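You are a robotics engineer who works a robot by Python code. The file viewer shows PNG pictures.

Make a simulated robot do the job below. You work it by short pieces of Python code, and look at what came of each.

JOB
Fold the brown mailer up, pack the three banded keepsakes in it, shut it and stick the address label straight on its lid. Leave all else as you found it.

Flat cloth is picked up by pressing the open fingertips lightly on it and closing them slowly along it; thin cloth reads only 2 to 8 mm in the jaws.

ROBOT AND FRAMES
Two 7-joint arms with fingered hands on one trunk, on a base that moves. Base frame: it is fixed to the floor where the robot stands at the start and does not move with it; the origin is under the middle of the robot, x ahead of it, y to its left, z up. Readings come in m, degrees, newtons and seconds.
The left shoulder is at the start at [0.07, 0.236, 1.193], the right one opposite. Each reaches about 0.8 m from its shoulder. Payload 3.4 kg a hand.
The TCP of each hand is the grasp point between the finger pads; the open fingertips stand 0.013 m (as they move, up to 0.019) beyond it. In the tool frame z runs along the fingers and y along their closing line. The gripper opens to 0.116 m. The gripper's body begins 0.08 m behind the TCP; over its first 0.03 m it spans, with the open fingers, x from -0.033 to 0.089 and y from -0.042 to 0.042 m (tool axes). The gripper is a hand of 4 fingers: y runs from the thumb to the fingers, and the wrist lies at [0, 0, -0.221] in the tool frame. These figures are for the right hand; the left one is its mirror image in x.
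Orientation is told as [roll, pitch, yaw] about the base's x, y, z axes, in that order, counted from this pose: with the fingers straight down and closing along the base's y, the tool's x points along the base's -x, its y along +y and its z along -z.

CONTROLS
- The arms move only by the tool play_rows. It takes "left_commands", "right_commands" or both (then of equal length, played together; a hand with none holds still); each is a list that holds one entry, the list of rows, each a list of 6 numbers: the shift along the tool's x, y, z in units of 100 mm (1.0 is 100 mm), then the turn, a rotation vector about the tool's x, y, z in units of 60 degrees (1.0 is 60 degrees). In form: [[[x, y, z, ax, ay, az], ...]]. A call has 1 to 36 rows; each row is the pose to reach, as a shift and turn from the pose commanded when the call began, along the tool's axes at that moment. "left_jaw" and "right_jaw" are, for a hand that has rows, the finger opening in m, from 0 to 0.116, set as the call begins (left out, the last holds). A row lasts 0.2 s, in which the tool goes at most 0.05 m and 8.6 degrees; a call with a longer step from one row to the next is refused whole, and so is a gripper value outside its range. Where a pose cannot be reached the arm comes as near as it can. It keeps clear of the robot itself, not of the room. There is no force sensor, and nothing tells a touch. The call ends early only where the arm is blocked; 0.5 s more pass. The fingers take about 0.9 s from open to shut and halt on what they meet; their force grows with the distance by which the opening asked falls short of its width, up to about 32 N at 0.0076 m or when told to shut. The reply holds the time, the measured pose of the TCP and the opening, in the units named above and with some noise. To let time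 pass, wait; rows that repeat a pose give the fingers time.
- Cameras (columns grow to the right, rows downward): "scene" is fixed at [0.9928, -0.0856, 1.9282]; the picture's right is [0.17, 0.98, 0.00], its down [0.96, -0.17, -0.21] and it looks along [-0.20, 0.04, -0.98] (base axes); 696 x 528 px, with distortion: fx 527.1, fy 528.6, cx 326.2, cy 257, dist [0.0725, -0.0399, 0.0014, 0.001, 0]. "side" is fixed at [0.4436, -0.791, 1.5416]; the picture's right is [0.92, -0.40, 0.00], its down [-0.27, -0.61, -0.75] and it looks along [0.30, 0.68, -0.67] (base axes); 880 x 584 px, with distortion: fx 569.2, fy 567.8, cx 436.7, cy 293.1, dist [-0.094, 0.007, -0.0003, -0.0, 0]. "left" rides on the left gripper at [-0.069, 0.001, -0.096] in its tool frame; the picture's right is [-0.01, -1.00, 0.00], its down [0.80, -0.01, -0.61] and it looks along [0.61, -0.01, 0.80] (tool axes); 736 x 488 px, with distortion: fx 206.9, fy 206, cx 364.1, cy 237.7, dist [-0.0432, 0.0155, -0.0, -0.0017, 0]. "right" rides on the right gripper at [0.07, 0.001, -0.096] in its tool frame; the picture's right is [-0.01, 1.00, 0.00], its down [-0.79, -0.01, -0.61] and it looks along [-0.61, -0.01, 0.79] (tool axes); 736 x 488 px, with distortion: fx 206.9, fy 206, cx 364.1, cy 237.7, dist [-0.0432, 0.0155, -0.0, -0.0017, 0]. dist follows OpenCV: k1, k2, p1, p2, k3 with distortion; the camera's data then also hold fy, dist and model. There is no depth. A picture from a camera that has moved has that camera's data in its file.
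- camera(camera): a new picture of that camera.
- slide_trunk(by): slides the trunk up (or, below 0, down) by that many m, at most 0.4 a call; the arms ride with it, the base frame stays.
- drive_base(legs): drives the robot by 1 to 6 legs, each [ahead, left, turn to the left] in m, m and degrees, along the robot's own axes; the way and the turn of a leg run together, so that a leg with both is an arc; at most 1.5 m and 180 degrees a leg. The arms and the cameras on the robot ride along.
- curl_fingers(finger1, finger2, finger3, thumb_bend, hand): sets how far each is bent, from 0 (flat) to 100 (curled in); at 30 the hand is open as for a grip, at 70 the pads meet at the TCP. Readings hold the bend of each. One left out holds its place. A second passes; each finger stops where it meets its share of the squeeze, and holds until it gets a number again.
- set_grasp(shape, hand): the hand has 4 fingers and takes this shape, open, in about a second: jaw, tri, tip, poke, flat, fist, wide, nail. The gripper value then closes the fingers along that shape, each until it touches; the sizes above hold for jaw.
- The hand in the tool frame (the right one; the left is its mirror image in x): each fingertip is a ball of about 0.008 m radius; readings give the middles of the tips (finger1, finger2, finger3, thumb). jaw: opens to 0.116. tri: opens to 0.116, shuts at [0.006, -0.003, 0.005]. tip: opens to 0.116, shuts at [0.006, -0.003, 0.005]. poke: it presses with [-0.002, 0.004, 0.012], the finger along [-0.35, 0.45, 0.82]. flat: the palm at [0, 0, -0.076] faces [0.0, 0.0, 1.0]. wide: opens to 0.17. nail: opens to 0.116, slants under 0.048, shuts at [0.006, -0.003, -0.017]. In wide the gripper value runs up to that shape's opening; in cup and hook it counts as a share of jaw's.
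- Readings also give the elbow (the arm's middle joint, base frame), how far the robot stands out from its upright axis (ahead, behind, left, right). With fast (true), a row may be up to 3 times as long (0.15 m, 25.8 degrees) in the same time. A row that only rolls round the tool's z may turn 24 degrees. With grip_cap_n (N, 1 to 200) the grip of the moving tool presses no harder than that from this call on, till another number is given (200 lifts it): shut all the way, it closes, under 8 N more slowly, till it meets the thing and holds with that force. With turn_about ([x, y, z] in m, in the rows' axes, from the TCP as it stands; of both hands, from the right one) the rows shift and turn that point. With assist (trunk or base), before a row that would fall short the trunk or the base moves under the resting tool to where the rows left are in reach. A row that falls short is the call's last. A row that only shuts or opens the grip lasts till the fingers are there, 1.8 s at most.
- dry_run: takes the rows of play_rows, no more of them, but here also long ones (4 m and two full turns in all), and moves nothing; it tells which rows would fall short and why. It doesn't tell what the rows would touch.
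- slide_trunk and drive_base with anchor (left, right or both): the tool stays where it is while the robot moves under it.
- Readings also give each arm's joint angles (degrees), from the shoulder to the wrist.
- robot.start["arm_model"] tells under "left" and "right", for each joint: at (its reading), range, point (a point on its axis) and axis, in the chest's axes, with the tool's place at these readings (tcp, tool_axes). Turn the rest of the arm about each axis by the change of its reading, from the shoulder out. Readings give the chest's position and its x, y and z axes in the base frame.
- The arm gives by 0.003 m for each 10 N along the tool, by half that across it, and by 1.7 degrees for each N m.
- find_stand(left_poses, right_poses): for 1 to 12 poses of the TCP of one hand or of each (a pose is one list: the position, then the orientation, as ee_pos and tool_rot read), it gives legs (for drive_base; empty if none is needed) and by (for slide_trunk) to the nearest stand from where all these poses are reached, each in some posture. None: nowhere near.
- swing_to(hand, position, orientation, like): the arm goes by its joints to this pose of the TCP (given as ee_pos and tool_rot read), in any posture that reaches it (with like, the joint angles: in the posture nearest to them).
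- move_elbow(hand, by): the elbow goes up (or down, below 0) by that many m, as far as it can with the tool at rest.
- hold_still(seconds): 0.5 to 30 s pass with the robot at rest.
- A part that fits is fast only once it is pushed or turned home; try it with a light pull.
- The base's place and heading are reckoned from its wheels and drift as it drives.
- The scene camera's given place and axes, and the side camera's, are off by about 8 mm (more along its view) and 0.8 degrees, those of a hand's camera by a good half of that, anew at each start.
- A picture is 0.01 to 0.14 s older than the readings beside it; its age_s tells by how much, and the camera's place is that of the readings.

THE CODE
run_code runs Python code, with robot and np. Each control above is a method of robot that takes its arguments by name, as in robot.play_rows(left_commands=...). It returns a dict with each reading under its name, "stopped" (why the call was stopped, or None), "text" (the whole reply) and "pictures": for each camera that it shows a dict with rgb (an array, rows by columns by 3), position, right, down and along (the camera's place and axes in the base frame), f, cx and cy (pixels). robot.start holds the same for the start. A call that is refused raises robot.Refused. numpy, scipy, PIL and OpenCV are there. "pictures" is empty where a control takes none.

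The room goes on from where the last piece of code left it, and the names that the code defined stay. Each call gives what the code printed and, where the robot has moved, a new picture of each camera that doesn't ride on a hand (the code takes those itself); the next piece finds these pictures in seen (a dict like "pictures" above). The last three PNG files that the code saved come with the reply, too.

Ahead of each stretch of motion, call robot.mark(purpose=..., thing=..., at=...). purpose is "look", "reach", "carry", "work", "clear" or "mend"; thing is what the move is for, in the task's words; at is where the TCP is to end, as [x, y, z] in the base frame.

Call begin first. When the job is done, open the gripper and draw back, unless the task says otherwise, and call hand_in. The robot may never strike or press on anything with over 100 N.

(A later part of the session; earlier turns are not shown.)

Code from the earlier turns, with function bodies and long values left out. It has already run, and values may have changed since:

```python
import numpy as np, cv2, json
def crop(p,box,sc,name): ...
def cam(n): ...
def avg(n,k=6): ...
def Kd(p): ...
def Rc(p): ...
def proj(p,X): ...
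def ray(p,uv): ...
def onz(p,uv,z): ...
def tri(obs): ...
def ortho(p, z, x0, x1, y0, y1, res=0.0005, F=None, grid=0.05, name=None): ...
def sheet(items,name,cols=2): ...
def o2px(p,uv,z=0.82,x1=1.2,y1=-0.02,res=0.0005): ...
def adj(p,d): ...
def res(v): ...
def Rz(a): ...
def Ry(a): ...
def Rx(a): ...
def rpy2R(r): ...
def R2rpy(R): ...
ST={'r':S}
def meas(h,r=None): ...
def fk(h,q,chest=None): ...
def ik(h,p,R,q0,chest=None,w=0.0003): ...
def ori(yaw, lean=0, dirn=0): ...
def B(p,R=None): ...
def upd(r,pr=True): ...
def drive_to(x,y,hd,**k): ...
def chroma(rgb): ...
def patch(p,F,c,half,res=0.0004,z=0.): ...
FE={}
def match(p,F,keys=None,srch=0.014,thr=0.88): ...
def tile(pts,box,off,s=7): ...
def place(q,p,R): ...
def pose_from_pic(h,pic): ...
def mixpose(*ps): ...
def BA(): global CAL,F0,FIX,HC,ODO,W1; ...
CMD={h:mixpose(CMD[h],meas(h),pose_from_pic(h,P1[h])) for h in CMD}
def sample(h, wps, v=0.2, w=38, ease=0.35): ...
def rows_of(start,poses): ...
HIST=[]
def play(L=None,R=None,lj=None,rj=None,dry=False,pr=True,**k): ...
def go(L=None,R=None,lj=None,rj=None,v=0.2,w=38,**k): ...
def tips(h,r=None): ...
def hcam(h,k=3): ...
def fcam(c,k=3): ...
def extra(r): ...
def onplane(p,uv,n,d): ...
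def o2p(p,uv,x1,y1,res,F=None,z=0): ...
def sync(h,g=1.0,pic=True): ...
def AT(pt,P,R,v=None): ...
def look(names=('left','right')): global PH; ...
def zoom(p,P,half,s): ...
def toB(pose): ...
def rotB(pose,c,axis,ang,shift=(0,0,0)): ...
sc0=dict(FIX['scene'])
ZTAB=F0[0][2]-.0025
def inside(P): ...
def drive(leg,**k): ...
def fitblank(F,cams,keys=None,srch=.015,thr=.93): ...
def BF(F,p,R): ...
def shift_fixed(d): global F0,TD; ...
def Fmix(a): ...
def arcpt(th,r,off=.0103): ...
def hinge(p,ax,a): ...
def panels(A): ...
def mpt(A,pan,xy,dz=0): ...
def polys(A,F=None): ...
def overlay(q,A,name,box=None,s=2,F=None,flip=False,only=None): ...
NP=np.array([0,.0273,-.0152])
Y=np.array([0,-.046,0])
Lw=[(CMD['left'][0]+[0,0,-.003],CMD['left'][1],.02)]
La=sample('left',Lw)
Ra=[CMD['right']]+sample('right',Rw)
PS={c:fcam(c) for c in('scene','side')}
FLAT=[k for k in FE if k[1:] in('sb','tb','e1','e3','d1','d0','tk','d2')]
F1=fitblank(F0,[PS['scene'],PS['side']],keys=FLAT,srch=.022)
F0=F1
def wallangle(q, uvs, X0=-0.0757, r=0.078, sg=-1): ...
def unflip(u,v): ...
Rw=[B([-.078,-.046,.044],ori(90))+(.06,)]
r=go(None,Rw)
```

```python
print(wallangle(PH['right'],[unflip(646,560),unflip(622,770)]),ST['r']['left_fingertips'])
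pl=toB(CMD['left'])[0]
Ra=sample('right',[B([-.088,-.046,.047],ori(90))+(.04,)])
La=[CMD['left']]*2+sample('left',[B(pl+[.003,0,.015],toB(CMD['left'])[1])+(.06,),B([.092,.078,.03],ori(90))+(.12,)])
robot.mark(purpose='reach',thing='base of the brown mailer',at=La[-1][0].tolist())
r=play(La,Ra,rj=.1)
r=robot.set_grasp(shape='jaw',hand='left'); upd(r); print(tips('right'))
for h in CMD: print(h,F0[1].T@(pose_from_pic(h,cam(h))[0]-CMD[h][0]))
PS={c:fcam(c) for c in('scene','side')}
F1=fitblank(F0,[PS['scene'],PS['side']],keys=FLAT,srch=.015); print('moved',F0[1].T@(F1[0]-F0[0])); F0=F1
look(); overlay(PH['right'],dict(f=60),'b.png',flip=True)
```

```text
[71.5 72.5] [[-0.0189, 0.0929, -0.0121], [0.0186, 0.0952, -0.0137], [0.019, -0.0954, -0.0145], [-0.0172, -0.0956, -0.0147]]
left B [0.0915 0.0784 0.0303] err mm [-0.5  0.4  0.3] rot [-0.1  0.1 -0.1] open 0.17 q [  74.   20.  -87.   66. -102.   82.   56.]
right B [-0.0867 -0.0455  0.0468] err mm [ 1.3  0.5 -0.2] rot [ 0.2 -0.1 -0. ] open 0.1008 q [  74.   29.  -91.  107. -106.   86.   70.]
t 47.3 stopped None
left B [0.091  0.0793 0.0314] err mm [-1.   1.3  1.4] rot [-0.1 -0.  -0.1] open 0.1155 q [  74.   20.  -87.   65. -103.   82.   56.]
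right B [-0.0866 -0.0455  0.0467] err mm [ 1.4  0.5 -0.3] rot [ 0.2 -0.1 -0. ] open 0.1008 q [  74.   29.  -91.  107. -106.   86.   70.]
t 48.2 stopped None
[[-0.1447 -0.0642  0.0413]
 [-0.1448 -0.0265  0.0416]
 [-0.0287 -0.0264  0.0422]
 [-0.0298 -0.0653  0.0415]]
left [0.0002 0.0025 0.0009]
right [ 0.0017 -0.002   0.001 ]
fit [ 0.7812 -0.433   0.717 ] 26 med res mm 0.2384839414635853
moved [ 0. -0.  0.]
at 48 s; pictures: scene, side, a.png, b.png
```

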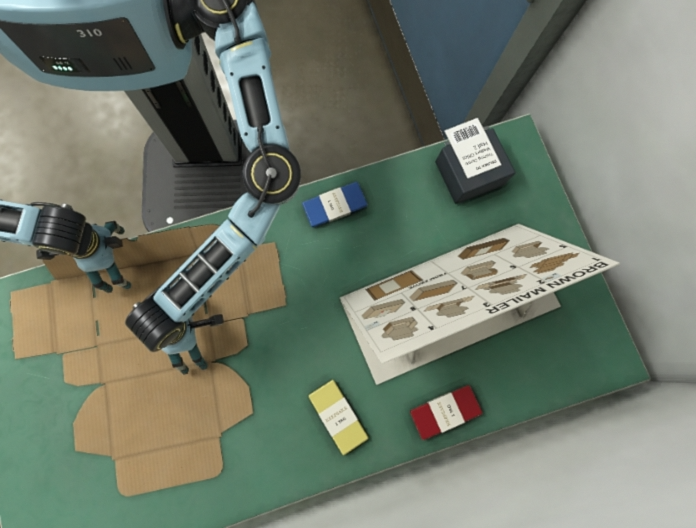

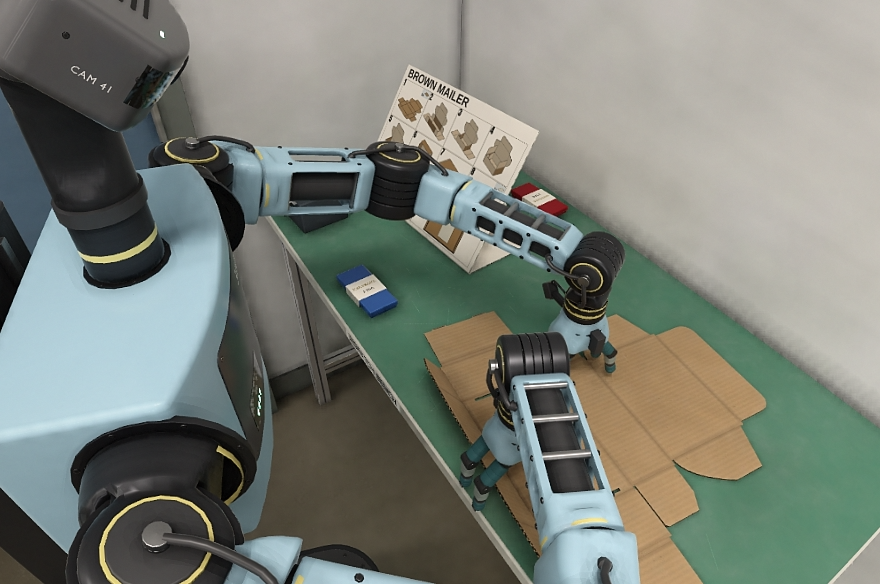

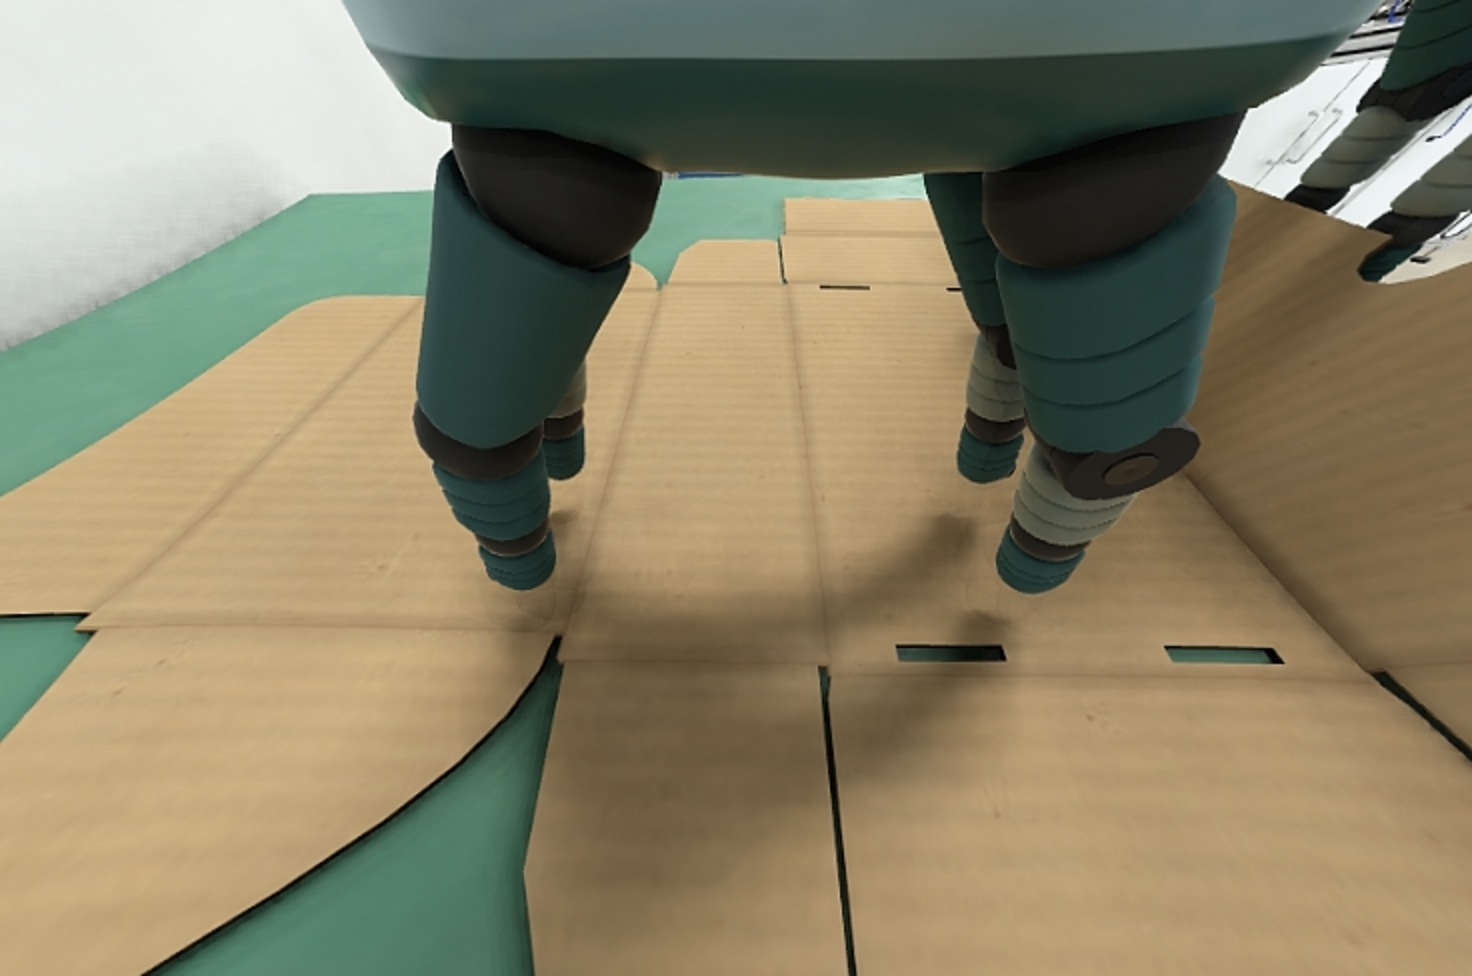

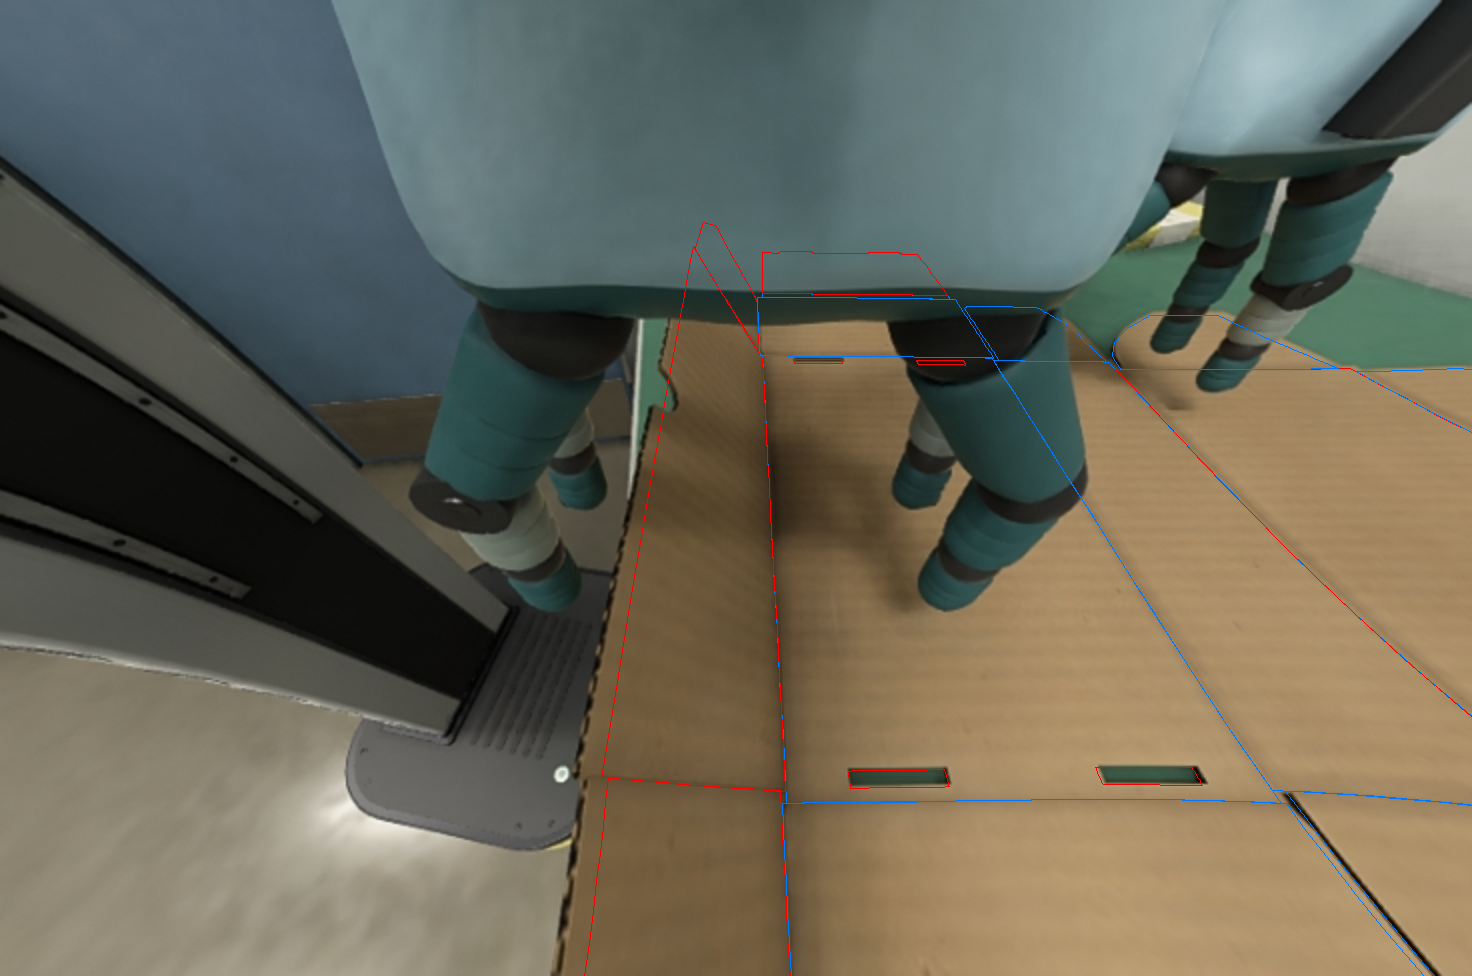

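```python
print(wallangle(PH['right'],[unflip(621,560),unflip(589,770)]))
for h in CMD: sync(h,.8)
La=sample('left',[B([.092,.078,.016],ori(90))+(.06,),B([.092,.078,.0065],ori(90))+(.03,)])
Rw=[AT(NP,arcpt(48,.062)+Y,ori(90),.025)]+[AT(NP,arcpt(th,.062,.0103+.001*(th>120))+Y,ori(90),.07) for th in(70,90,110,130,150)]
Ra=sample('right',Rw)
robot.mark(purpose='work',thing='front wall of the brown mailer',at=Ra[-1][0].tolist())
r=play(La,Ra,rj=.044); print(tips('right'),tips('left'),r['chest axes'][2],sep='\n')
PS={c:fcam(c) for c in('scene','side')}
F1=fitblank(F0,[PS['scene'],PS['side']],keys=FLAT,srch=.022); print('moved',F0[1].T@(F1[0]-F0[0])); F0=F1
look(); overlay(PH['right'],dict(f=150),'b.png',flip=True)
```

```text
[55.9 57.6]
left B [0.0924 0.0781 0.011 ] err mm [0.4 0.1 4.5] rot [0.2 0.1 0.5] open 0.1151 q [  73.   17.  -88.   61. -103.   80.   54.]
right B [-0.002  -0.0476  0.0304] err mm [-1.6 -1.6  4.8] rot [-0.1  0.2  0.7] open 0.0441 q [  74.   18.  -90.   80. -104.   83.   54.]
t 51.9 stopped None
[[-0.0285 -0.0669  0.0466]
 [-0.0297 -0.0294  0.0446]
 [ 0.0248 -0.0285  0.0447]
 [ 0.0252 -0.0668  0.0438]]
[[0.0272 0.097  0.0062]
 [0.0272 0.0583 0.006 ]
 [0.1579 0.059  0.007 ]
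 [0.1588 0.097  0.0058]]
[-0.0005, -0.0006, 1.0]
fit [ 0.7856 -0.4343  1.9496] 25 med res mm 0.2579349329900338
moved [ 0.0044 -0.0013  0.    ]
at 52 s; pictures: scene, side, a.png, b.png
```

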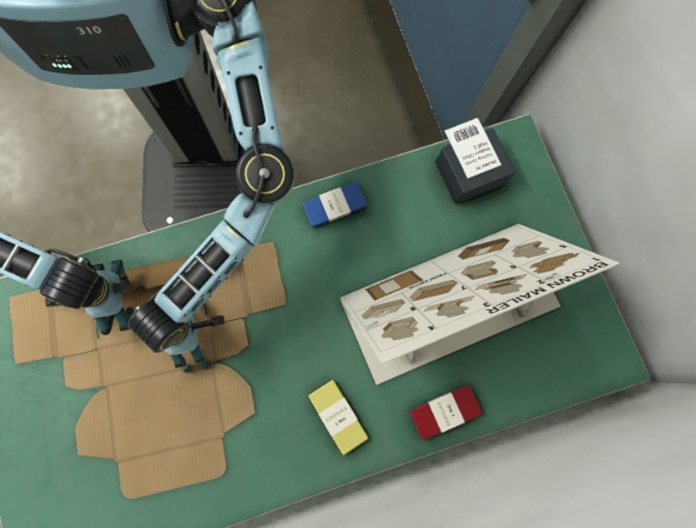

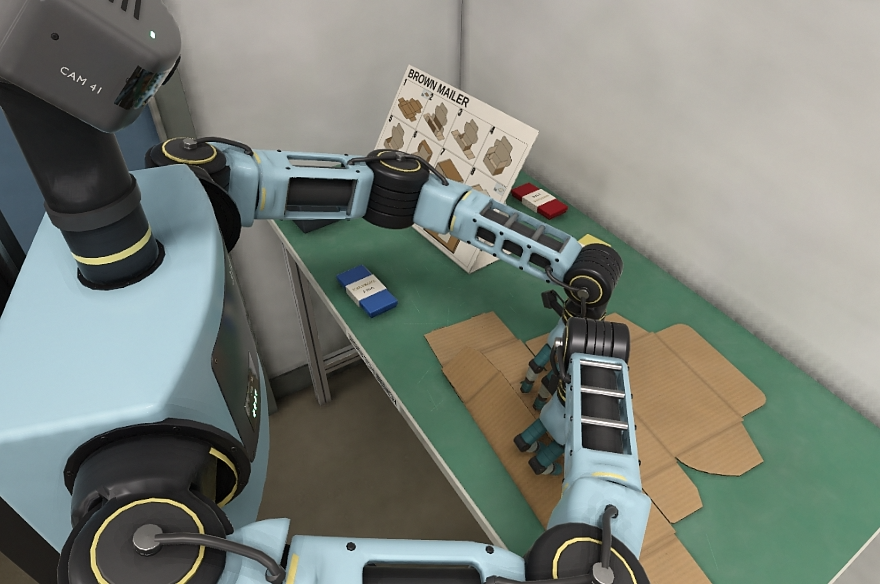

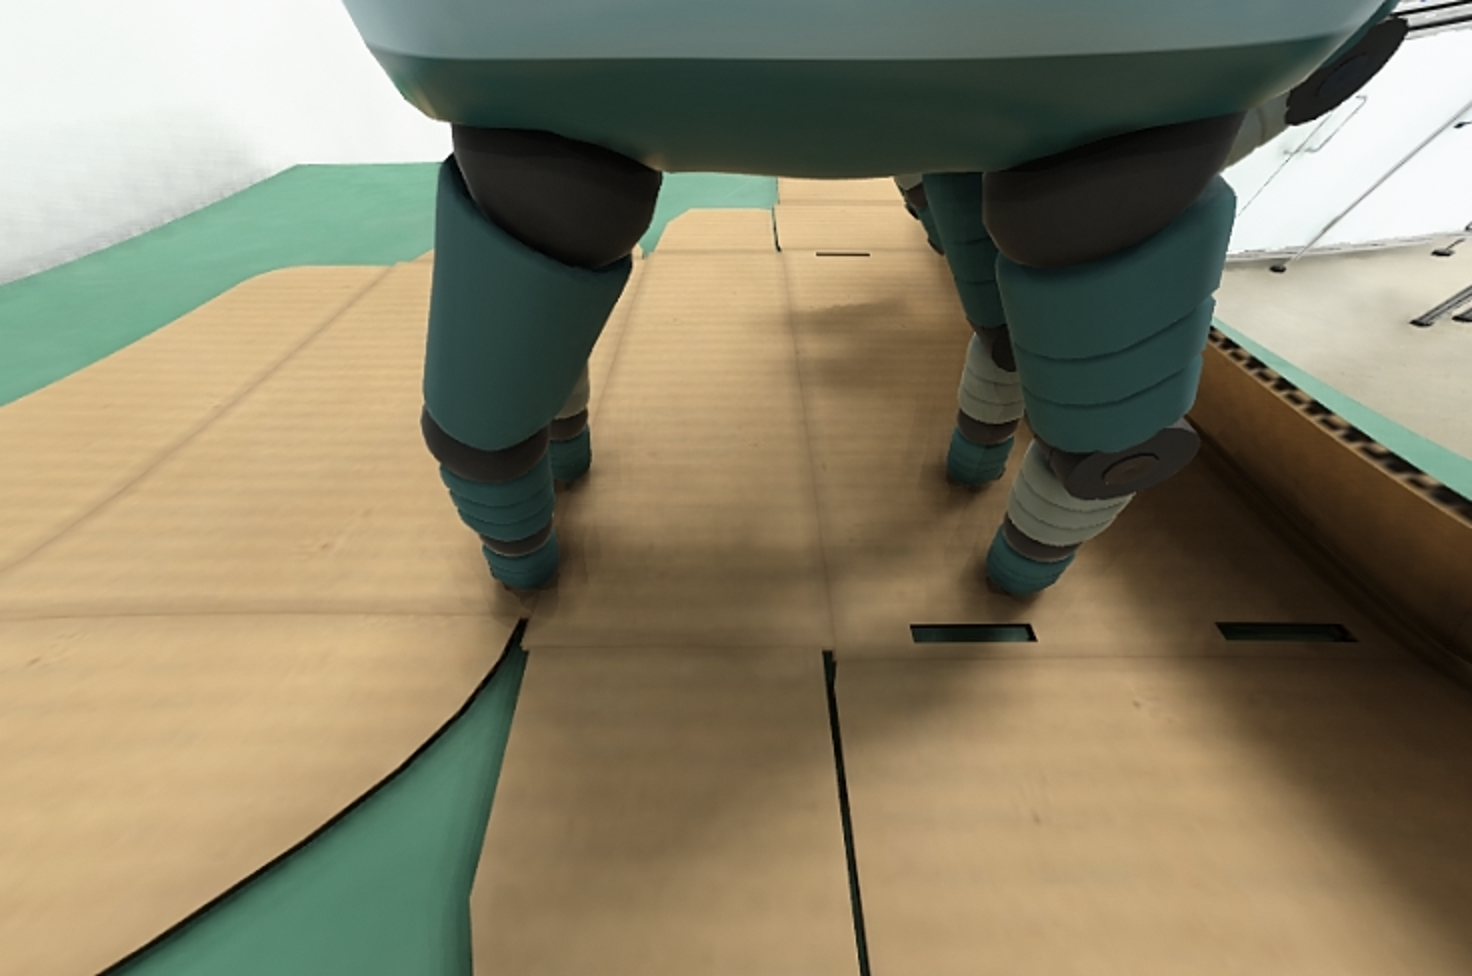

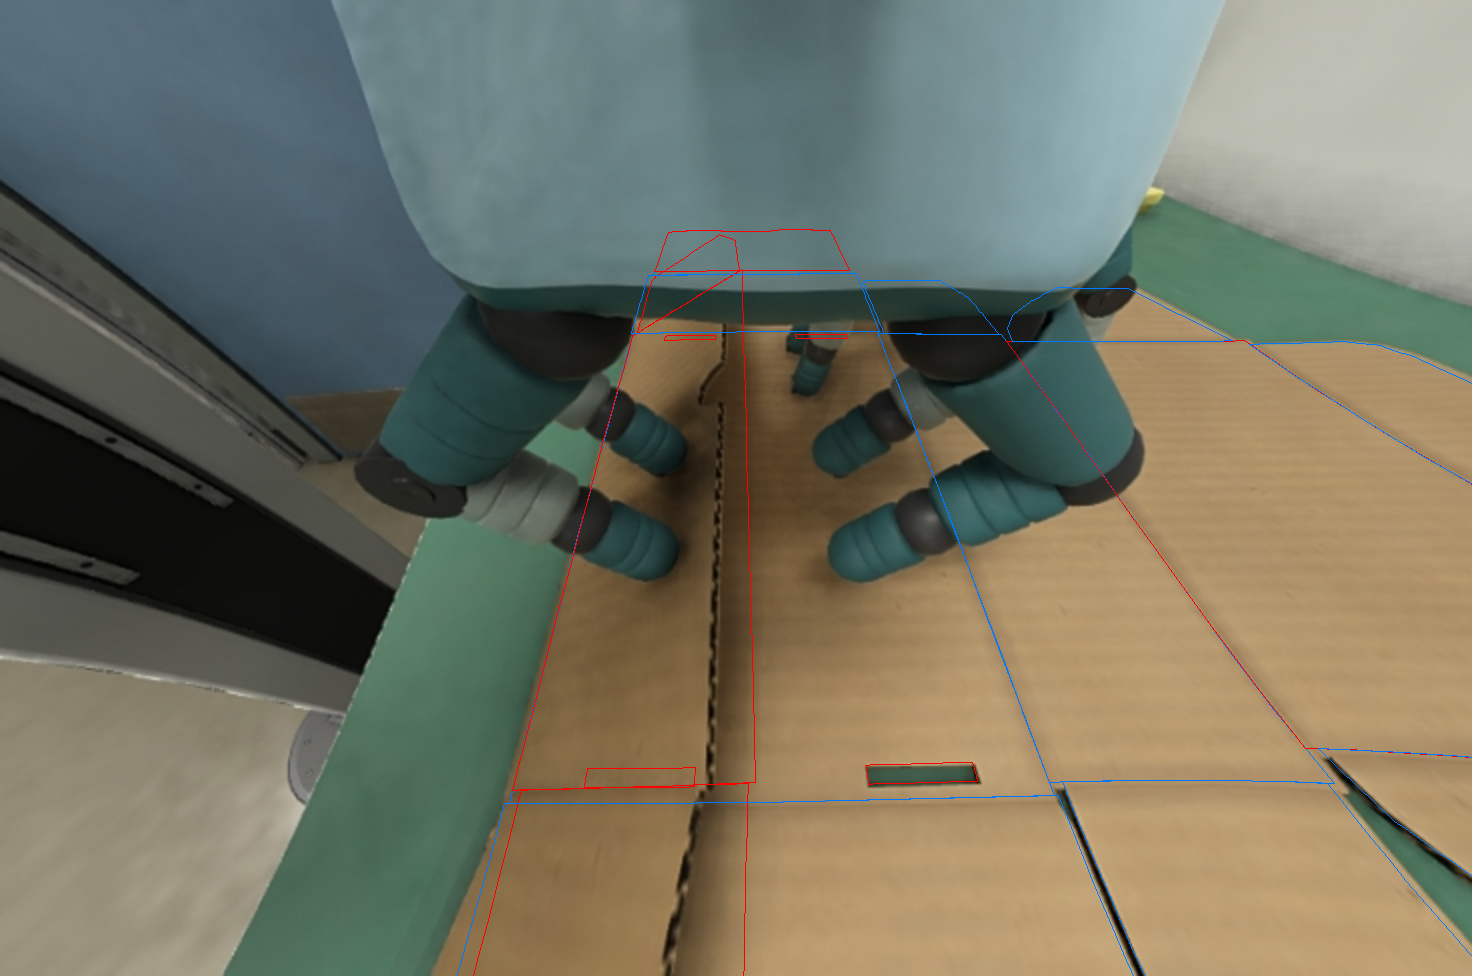

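```python
print(wallangle(PH['right'],[unflip(720,560),unflip(714,760),unflip(724,420)]), wallangle(PH['right'],[unflip(712,560),unflip(706,760)]))
print(wallangle(PH['left'],[unflip(1215,345),unflip(1460,518)]))
for a in(135,140): overlay(PH['right'],dict(f=a),'%s.png'%('a' if a==135 else 'b'),box=(300,0,520,330),s=4,flip=True)
overlay(PS['side'],dict(f=138),'c.png',box=(410,290,640,584),s=4)
```

```text
[140.3 139.9 140.6] [138.2 138.3]
[141.8 141.9]
at 52 s; pictures: a.png, b.png, c.png
```

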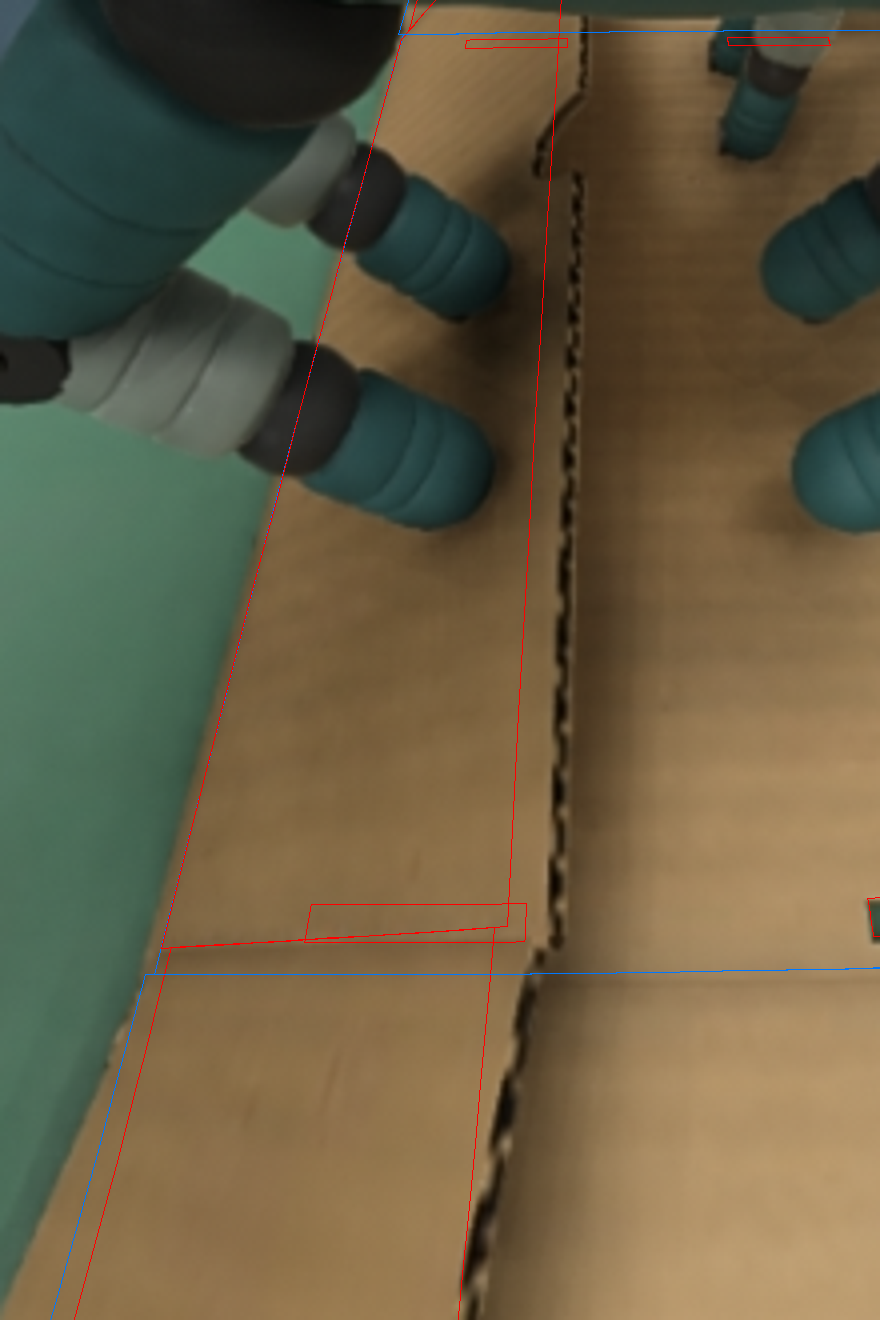

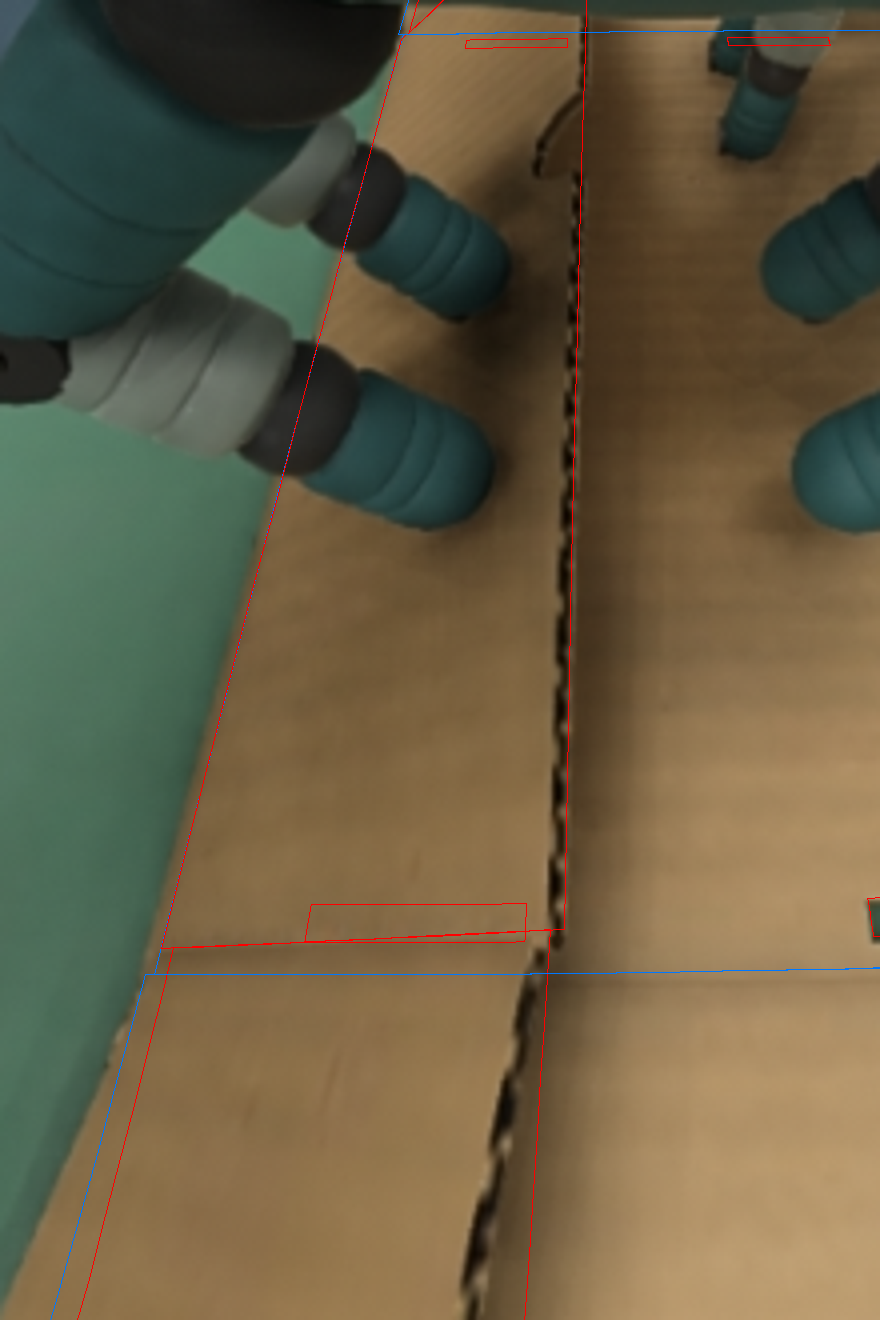

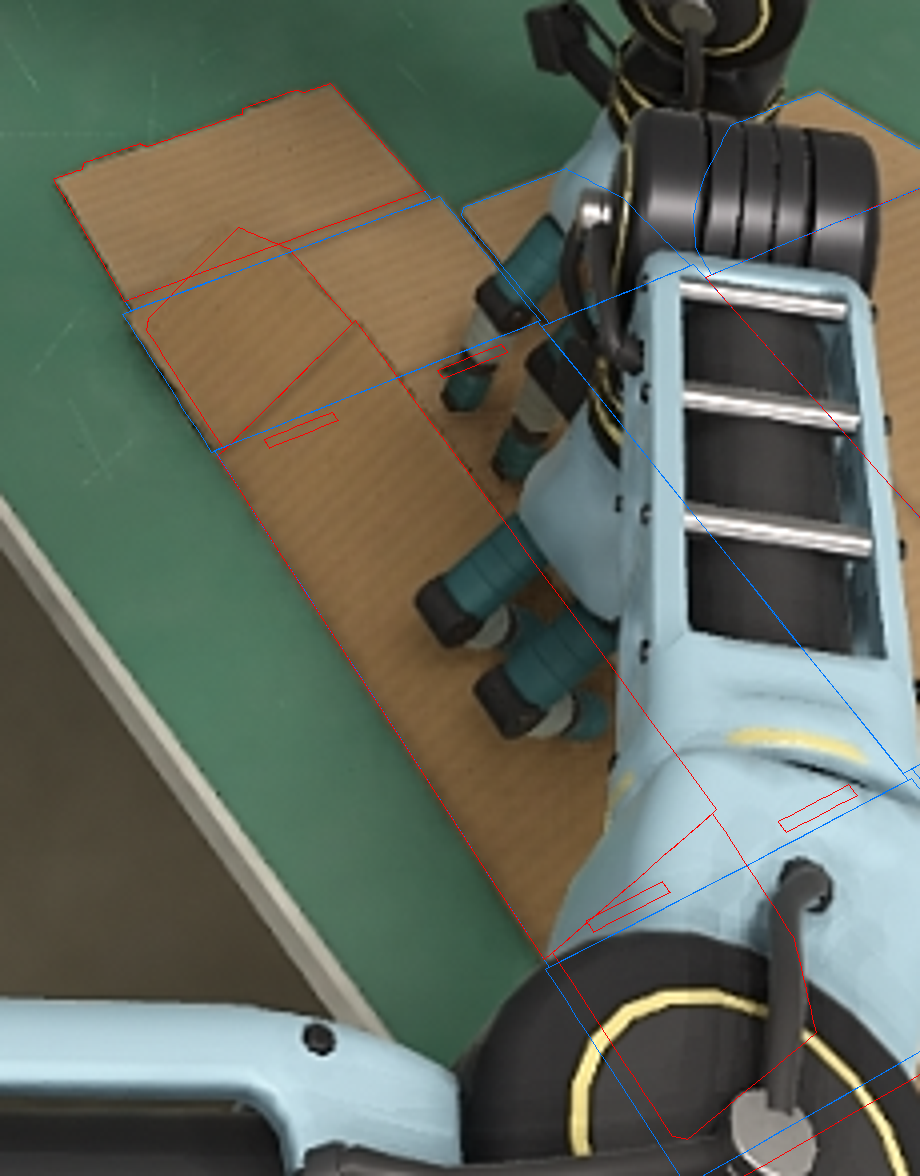

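```python
Rw=[AT(NP,arcpt(125,.062,.0113)+Y,ori(90),.08),AT(NP,arcpt(100,.062)+Y,ori(90),.08),B([-.084,-.046,.043],ori(90))+(.08,)]
robot.mark(purpose='work',thing='front wall of the brown mailer',at=Rw[-1][0].tolist())
r=go(None,Rw); print(tips('right'),r['chest axes'][2],sep='\n')
look(); overlay(PH['right'],dict(f=80),'b.png',flip=True)
```

```text
left B [0.0904 0.0765 0.0108] err mm [ 1.1 -1.   4.3] rot [0.  0.  0.2] open 0.1147 q [  73.   18.  -88.   62. -103.   80.   55.]
right B [-0.0841 -0.0471  0.0421] err mm [-0.1 -1.1 -0.9] rot [-0.1 -0.1  0.2] open 0.0442 q [  74.   28.  -92.  104. -106.   85.   67.]
t 54.2 stopped None
[[-0.112  -0.066   0.0566]
 [-0.1104 -0.0281  0.0565]
 [-0.0572 -0.0282  0.0566]
 [-0.0572 -0.0665  0.0556]]
[0.0018, -0.0004, 1.0]
at 54 s; pictures: scene, side, a.png, b.png
```

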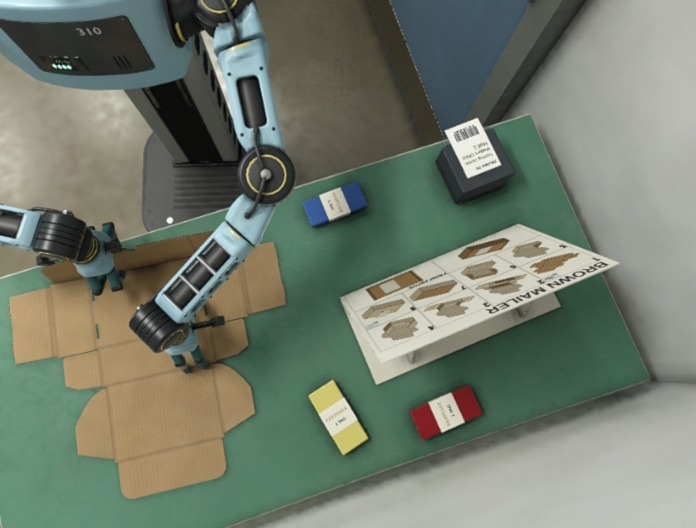

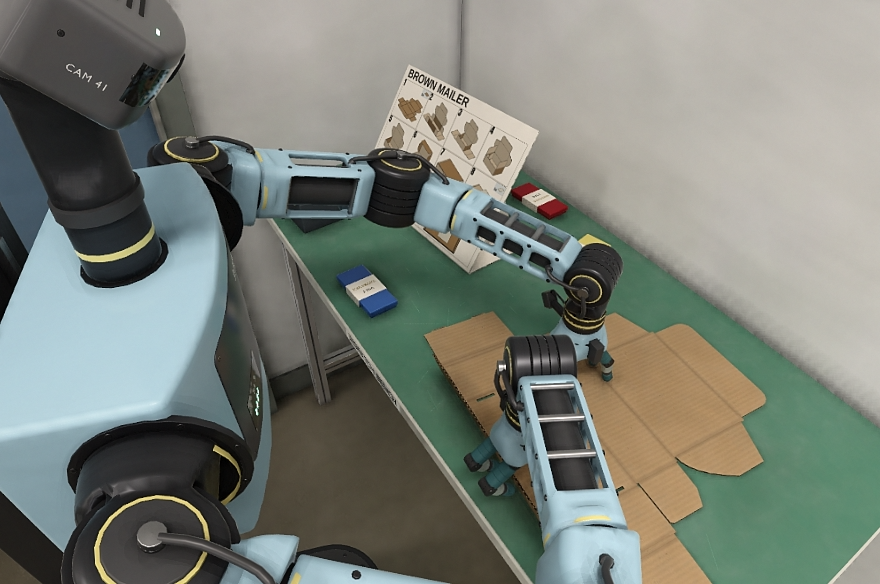

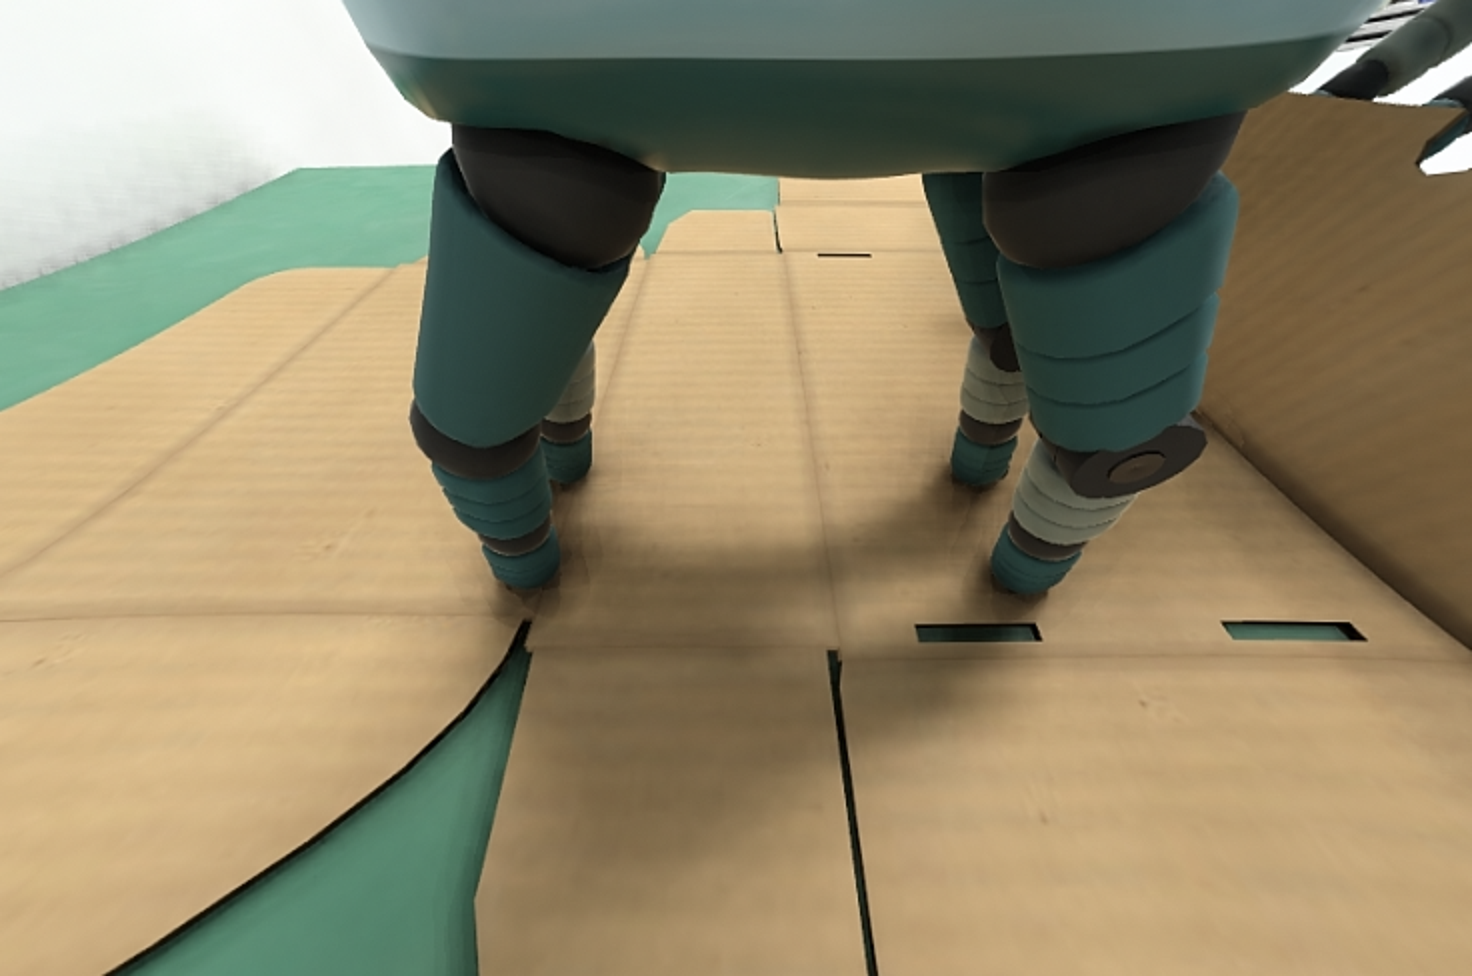

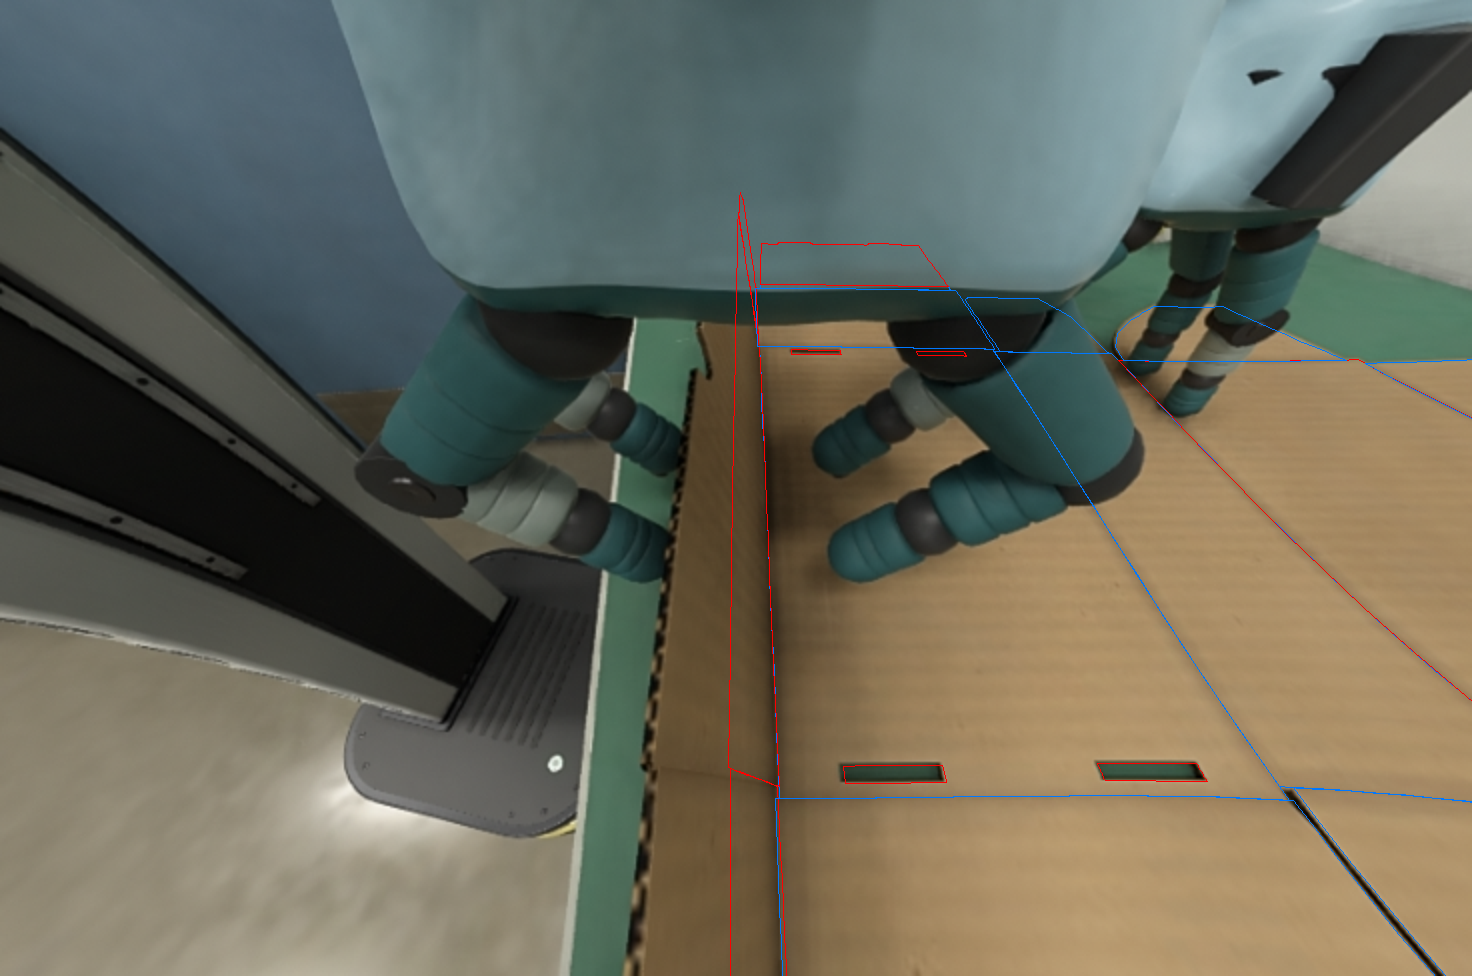

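```python
print(wallangle(PH['right'],[unflip(675,560),unflip(655,770)]))
from matplotlib.path import Path as MPath
```

```text
[71.  71.3]
Traceback (most recent call last):
  File "code36", line 3, in <module>
    from matplotlib.path import Path as MPath
ModuleNotFoundError: No module named 'matplotlib'
at 54 s; pictures: none, as the robot has not moved
```

```python
def tip_of(shape,w):
    if shape=='nail' and w<=.046: return (min(w/2+.008,.0273),-.018 if w<.035 else -.0152)
    y=w/2+.008
    if y>.066: return (y,-.078+np.sqrt(.0912**2-(y-.029)**2))
    return (y,.005)
def handpts(h,shape='jaw',w=.116):
    s=1 if h=='right' else -1; ty,tz=tip_of(shape,w); b=np.array([.029,-.078]); t=np.array([ty,tz]); d=np.linalg.norm(t-b); L1,L2=.044,.0495
    a=(L1**2-L2**2+d*d)/(2*d); hh=np.sqrt(max(L1**2-a*a,0)); u=(t-b)/d; k=b+a*u+hh*np.array([u[1],-u[0]])
    P=[];N=[]
    for sx in(1,-1):
        for sy in(1,-1):
            nm=('+' if sy>0 else '-')+('c' if sx*s>0 else 'n')
            for f in np.linspace(0,1,5)[:-1]: q=b+(k-b)*f; P.append((sx*.019,sy*q[0],q[1],.0145-.002*f)); N.append('prox'+nm)
            for f in np.linspace(0,1,7): q=k+(t-k)*f; P.append((sx*.019,sy*q[0],q[1],.012-.004*f)); N.append(('tip' if f==1 else 'mid')+nm)
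    for z in(-.091,-.11):
        for x in(-.018,0,.018):
            for y in(-.027,0,.027): P.append((x,y,z,.015)); N.append('palm')
    P+=[(0,0,-.135,.036),(0,0,-.165,.037),(0,0,-.221,.062),(s*.075,0,-.10,.018),(s*.06,0,-.125,.012),(-s*.038,0,-.1,.012),(-s*.033,0,-.12,.012)]; N+=['body','body','drum','cam','cam','box','box']
    return np.array(P),np.array(N)
def polydist(X,V):
    n=np.cross(V[1]-V[0],V[2]-V[0]); k=2
    while np.linalg.norm(n)<1e-9: k+=1; n=np.cross(V[1]-V[0],V[k]-V[0])
    n/=np.linalg.norm(n); e1=(V[1]-V[0])/np.linalg.norm(V[1]-V[0]); e2=np.cross(n,e1); q=np.c_[(X-V[0])@e1,(X-V[0])@e2]; v=np.c_[(V-V[0])@e1,(V-V[0])@e2]
    ins=np.zeros(len(X),bool); dm=np.full(len(X),9.)
    for a,b in zip(v,np.roll(v,-1,0)):
        t=np.clip(((q-a)@(b-a))/max((b-a)@(b-a),1e-12),0,1); dm=np.minimum(dm,np.linalg.norm(q-a-t[:,None]*(b-a),axis=1))
        if a[1]!=b[1]: ins^=((a[1]>q[:,1])!=(b[1]>q[:,1]))&(q[:,0]<(b[0]-a[0])*(q[:,1]-a[1])/(b[1]-a[1])+a[0])
    return np.hypot((X-V[0])@n,np.where(ins,0,dm))
cTL,cTR=W1['cTL'],W1['cTR']; cBR=onz(sc0,(340,297),ZTAB)[0]; cBL=onz(sc0,(518,224),ZTAB)[0]; CARD=np.array([cBL,cBR,cTR,cTR+cBL-cBR]); print(CARD,cTL)
def hworld(h,pose,shape,w): P,N=handpts(h,shape,w); return P[:,:3]@pose[1].T+pose[0],P[:,3],N
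def clear(h,pose,shape,w,A=None,F=None,lim=.008,q=None):
    X,r,N=hworld(h,pose,shape,w); out=[]
    if q is not None:
        J=fk(h,q)[2]; E=np.array([J[3]+(J[5]-J[3])*f for f in np.linspace(0,.85,8)]); X=np.r_[X,E]; r=np.r_[r,[.052]*8]; N=np.r_[N,['arm']*8]
    ob={'card':(polydist(X,CARD),.02),'table':(np.where(inside(X)>-r,X[:,2]-ZTAB,1),lim)}
    if A is not None: ob.update({k:(polydist(X,V)-.001,lim) for k,V in polys(A,F).items() if not k.startswith('slot')})
    for k,(d,l) in ob.items():
        i=np.argmin(d-r)
        if d[i]-r[i]<l: out.append('%s:%s %.0f'%(k,N[i],(d[i]-r[i])*1000))
    return out
def hh(pl,sl,wl,pr,sr,wr):
    a,ra,na=hworld('left',pl,sl,wl); b,rb,nb=hworld('right',pr,sr,wr); D=np.linalg.norm(a[:,None]-b[None],axis=2)-ra[:,None]-rb[None]; i,j=np.unravel_index(D.argmin(),D.shape); return '%s/%s %.0f'%(na[i],nb[j],D.min()*1000)
Fn=(np.array([.743,-.45,F0[0][2]]),Rz(-8)); print('inside',inside(Fn[0]))
def lidframe(thb,thl,s=.108):
    T=panels(dict(b=thb,lid=thl))['lid'][0]; return T
Rfork=ori(0,76,90); TIP=np.array([0,0,.005])
def forkpose(thb,thl,F,Yp=.102,s=.108):
    T=lidframe(thb,thl); R=T[:3,:3]@Rfork; P=(T@[.0757+s,Yp,-.00125,1])[:3]; return BF(F,P-R@TIP,R)
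PN=np.array([0,0,-.017])
def pinchf(th,lean,F,Yp=-.046,s=.058):
    R=ori(90,lean,180); return BF(F,arcpt(th,s,.00125)+[0,Yp,0]-R@PN,R)
q=ST['r']['left_joint angles']; qr=ST['r']['right_joint angles']
Ft=(Fn[0]+Fn[1]@[-.10,-.035,.11],Fn[1]@Ry(22))
for nm,pose,A_,F_ in [('wait',BF(Fn,[.055,.18,.17],ori(20,50,90)),None,None),('tilt',forkpose(0,0,Ft),dict(f=70),Ft)]+[('%d'%b,forkpose(b,l,Fn),dict(f=70,b=b,lid=l),Fn) for b,l in((45,-10),(60,-15),(90,-20),(115,-20),(138,-20))]:
    q,e,a=ik('left',*pose,q); print(nm,q.round(0),round(e,1),round(a,1),clear('left',pose,'jaw',.002,A_,F_,q=q))
for nm,pose,A_,F_ in [('tilt',pinchf(70,20,Ft),dict(f=70),Ft),('land',pinchf(72,22,Fn),dict(f=72,b=138,lid=-20),Fn)]:
    qr,e,a=ik('right',*pose,qr); print(nm,pose[0],qr.round(0),round(e,1),round(a,1),clear('right',pose,'nail',.002,A_,F_,lim=.03,q=qr))
```

```text
[[ 0.7625  0.3745  0.82  ]
 [ 0.8505 -0.0353  0.82  ]
 [ 0.9991 -0.0049  1.0842]
 [ 0.9111  0.4049  1.0842]] [0.9099 0.405  1.0842]
inside [0.101]
wait [ 51.  55. -48.  91. -66.  76. -45.] 0.0 0.0 []
tilt [ 40.  24. -45.  52. -56.  77. -80.] 0.0 0.0 ['table:mid+c -2', 'b:tip-n 4', 'lid:tip-c -2', 'dL:tip-n 1']
45 [  47.   20.  -37.   37.  -59.   75. -137.] 0.0 0.0 ['b:tip-n 4', 'lid:tip-c -2', 'dL:tip-c 1']
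60 [  38.   26.  -34.   56.  -58.   69. -140.] 0.0 0.0 ['b:tip-n 4', 'lid:tip-c -2', 'dL:tip-c 1']
90 [  21.   31.  -25.   78.  -58.   62. -160.] 0.0 0.0 ['b:tip-n 4', 'lid:tip-c -2', 'dL:tip-c 1']
115 [   5.    4.    9.   92.  -90.   84. -172.] 10.0 5.6 ['b:tip-n 4', 'lid:tip-c -2', 'dL:tip-c 1']
138 [  -5.   17.   -1.  110.  -90.   68. -172.] 38.5 23.9 ['table:drum -6', 'b:tip-n 4', 'lid:tip-c -2', 'dL:tip-c 1', 'iL:drum 3']
tilt [ 0.5634 -0.5066  1.0019] [ 86.  42. -80. 139. -85.  97.  97.] 0.0 0.0 ['f:tip-c -1']
land [ 0.649  -0.4832  0.8616] [  75.   32. -104.  129. -136.   86.  103.] 0.0 0.0 ['f:tip-c -1', 'tuck:drum 23']
at 54 s; pictures: none, as the robot has not moved
```

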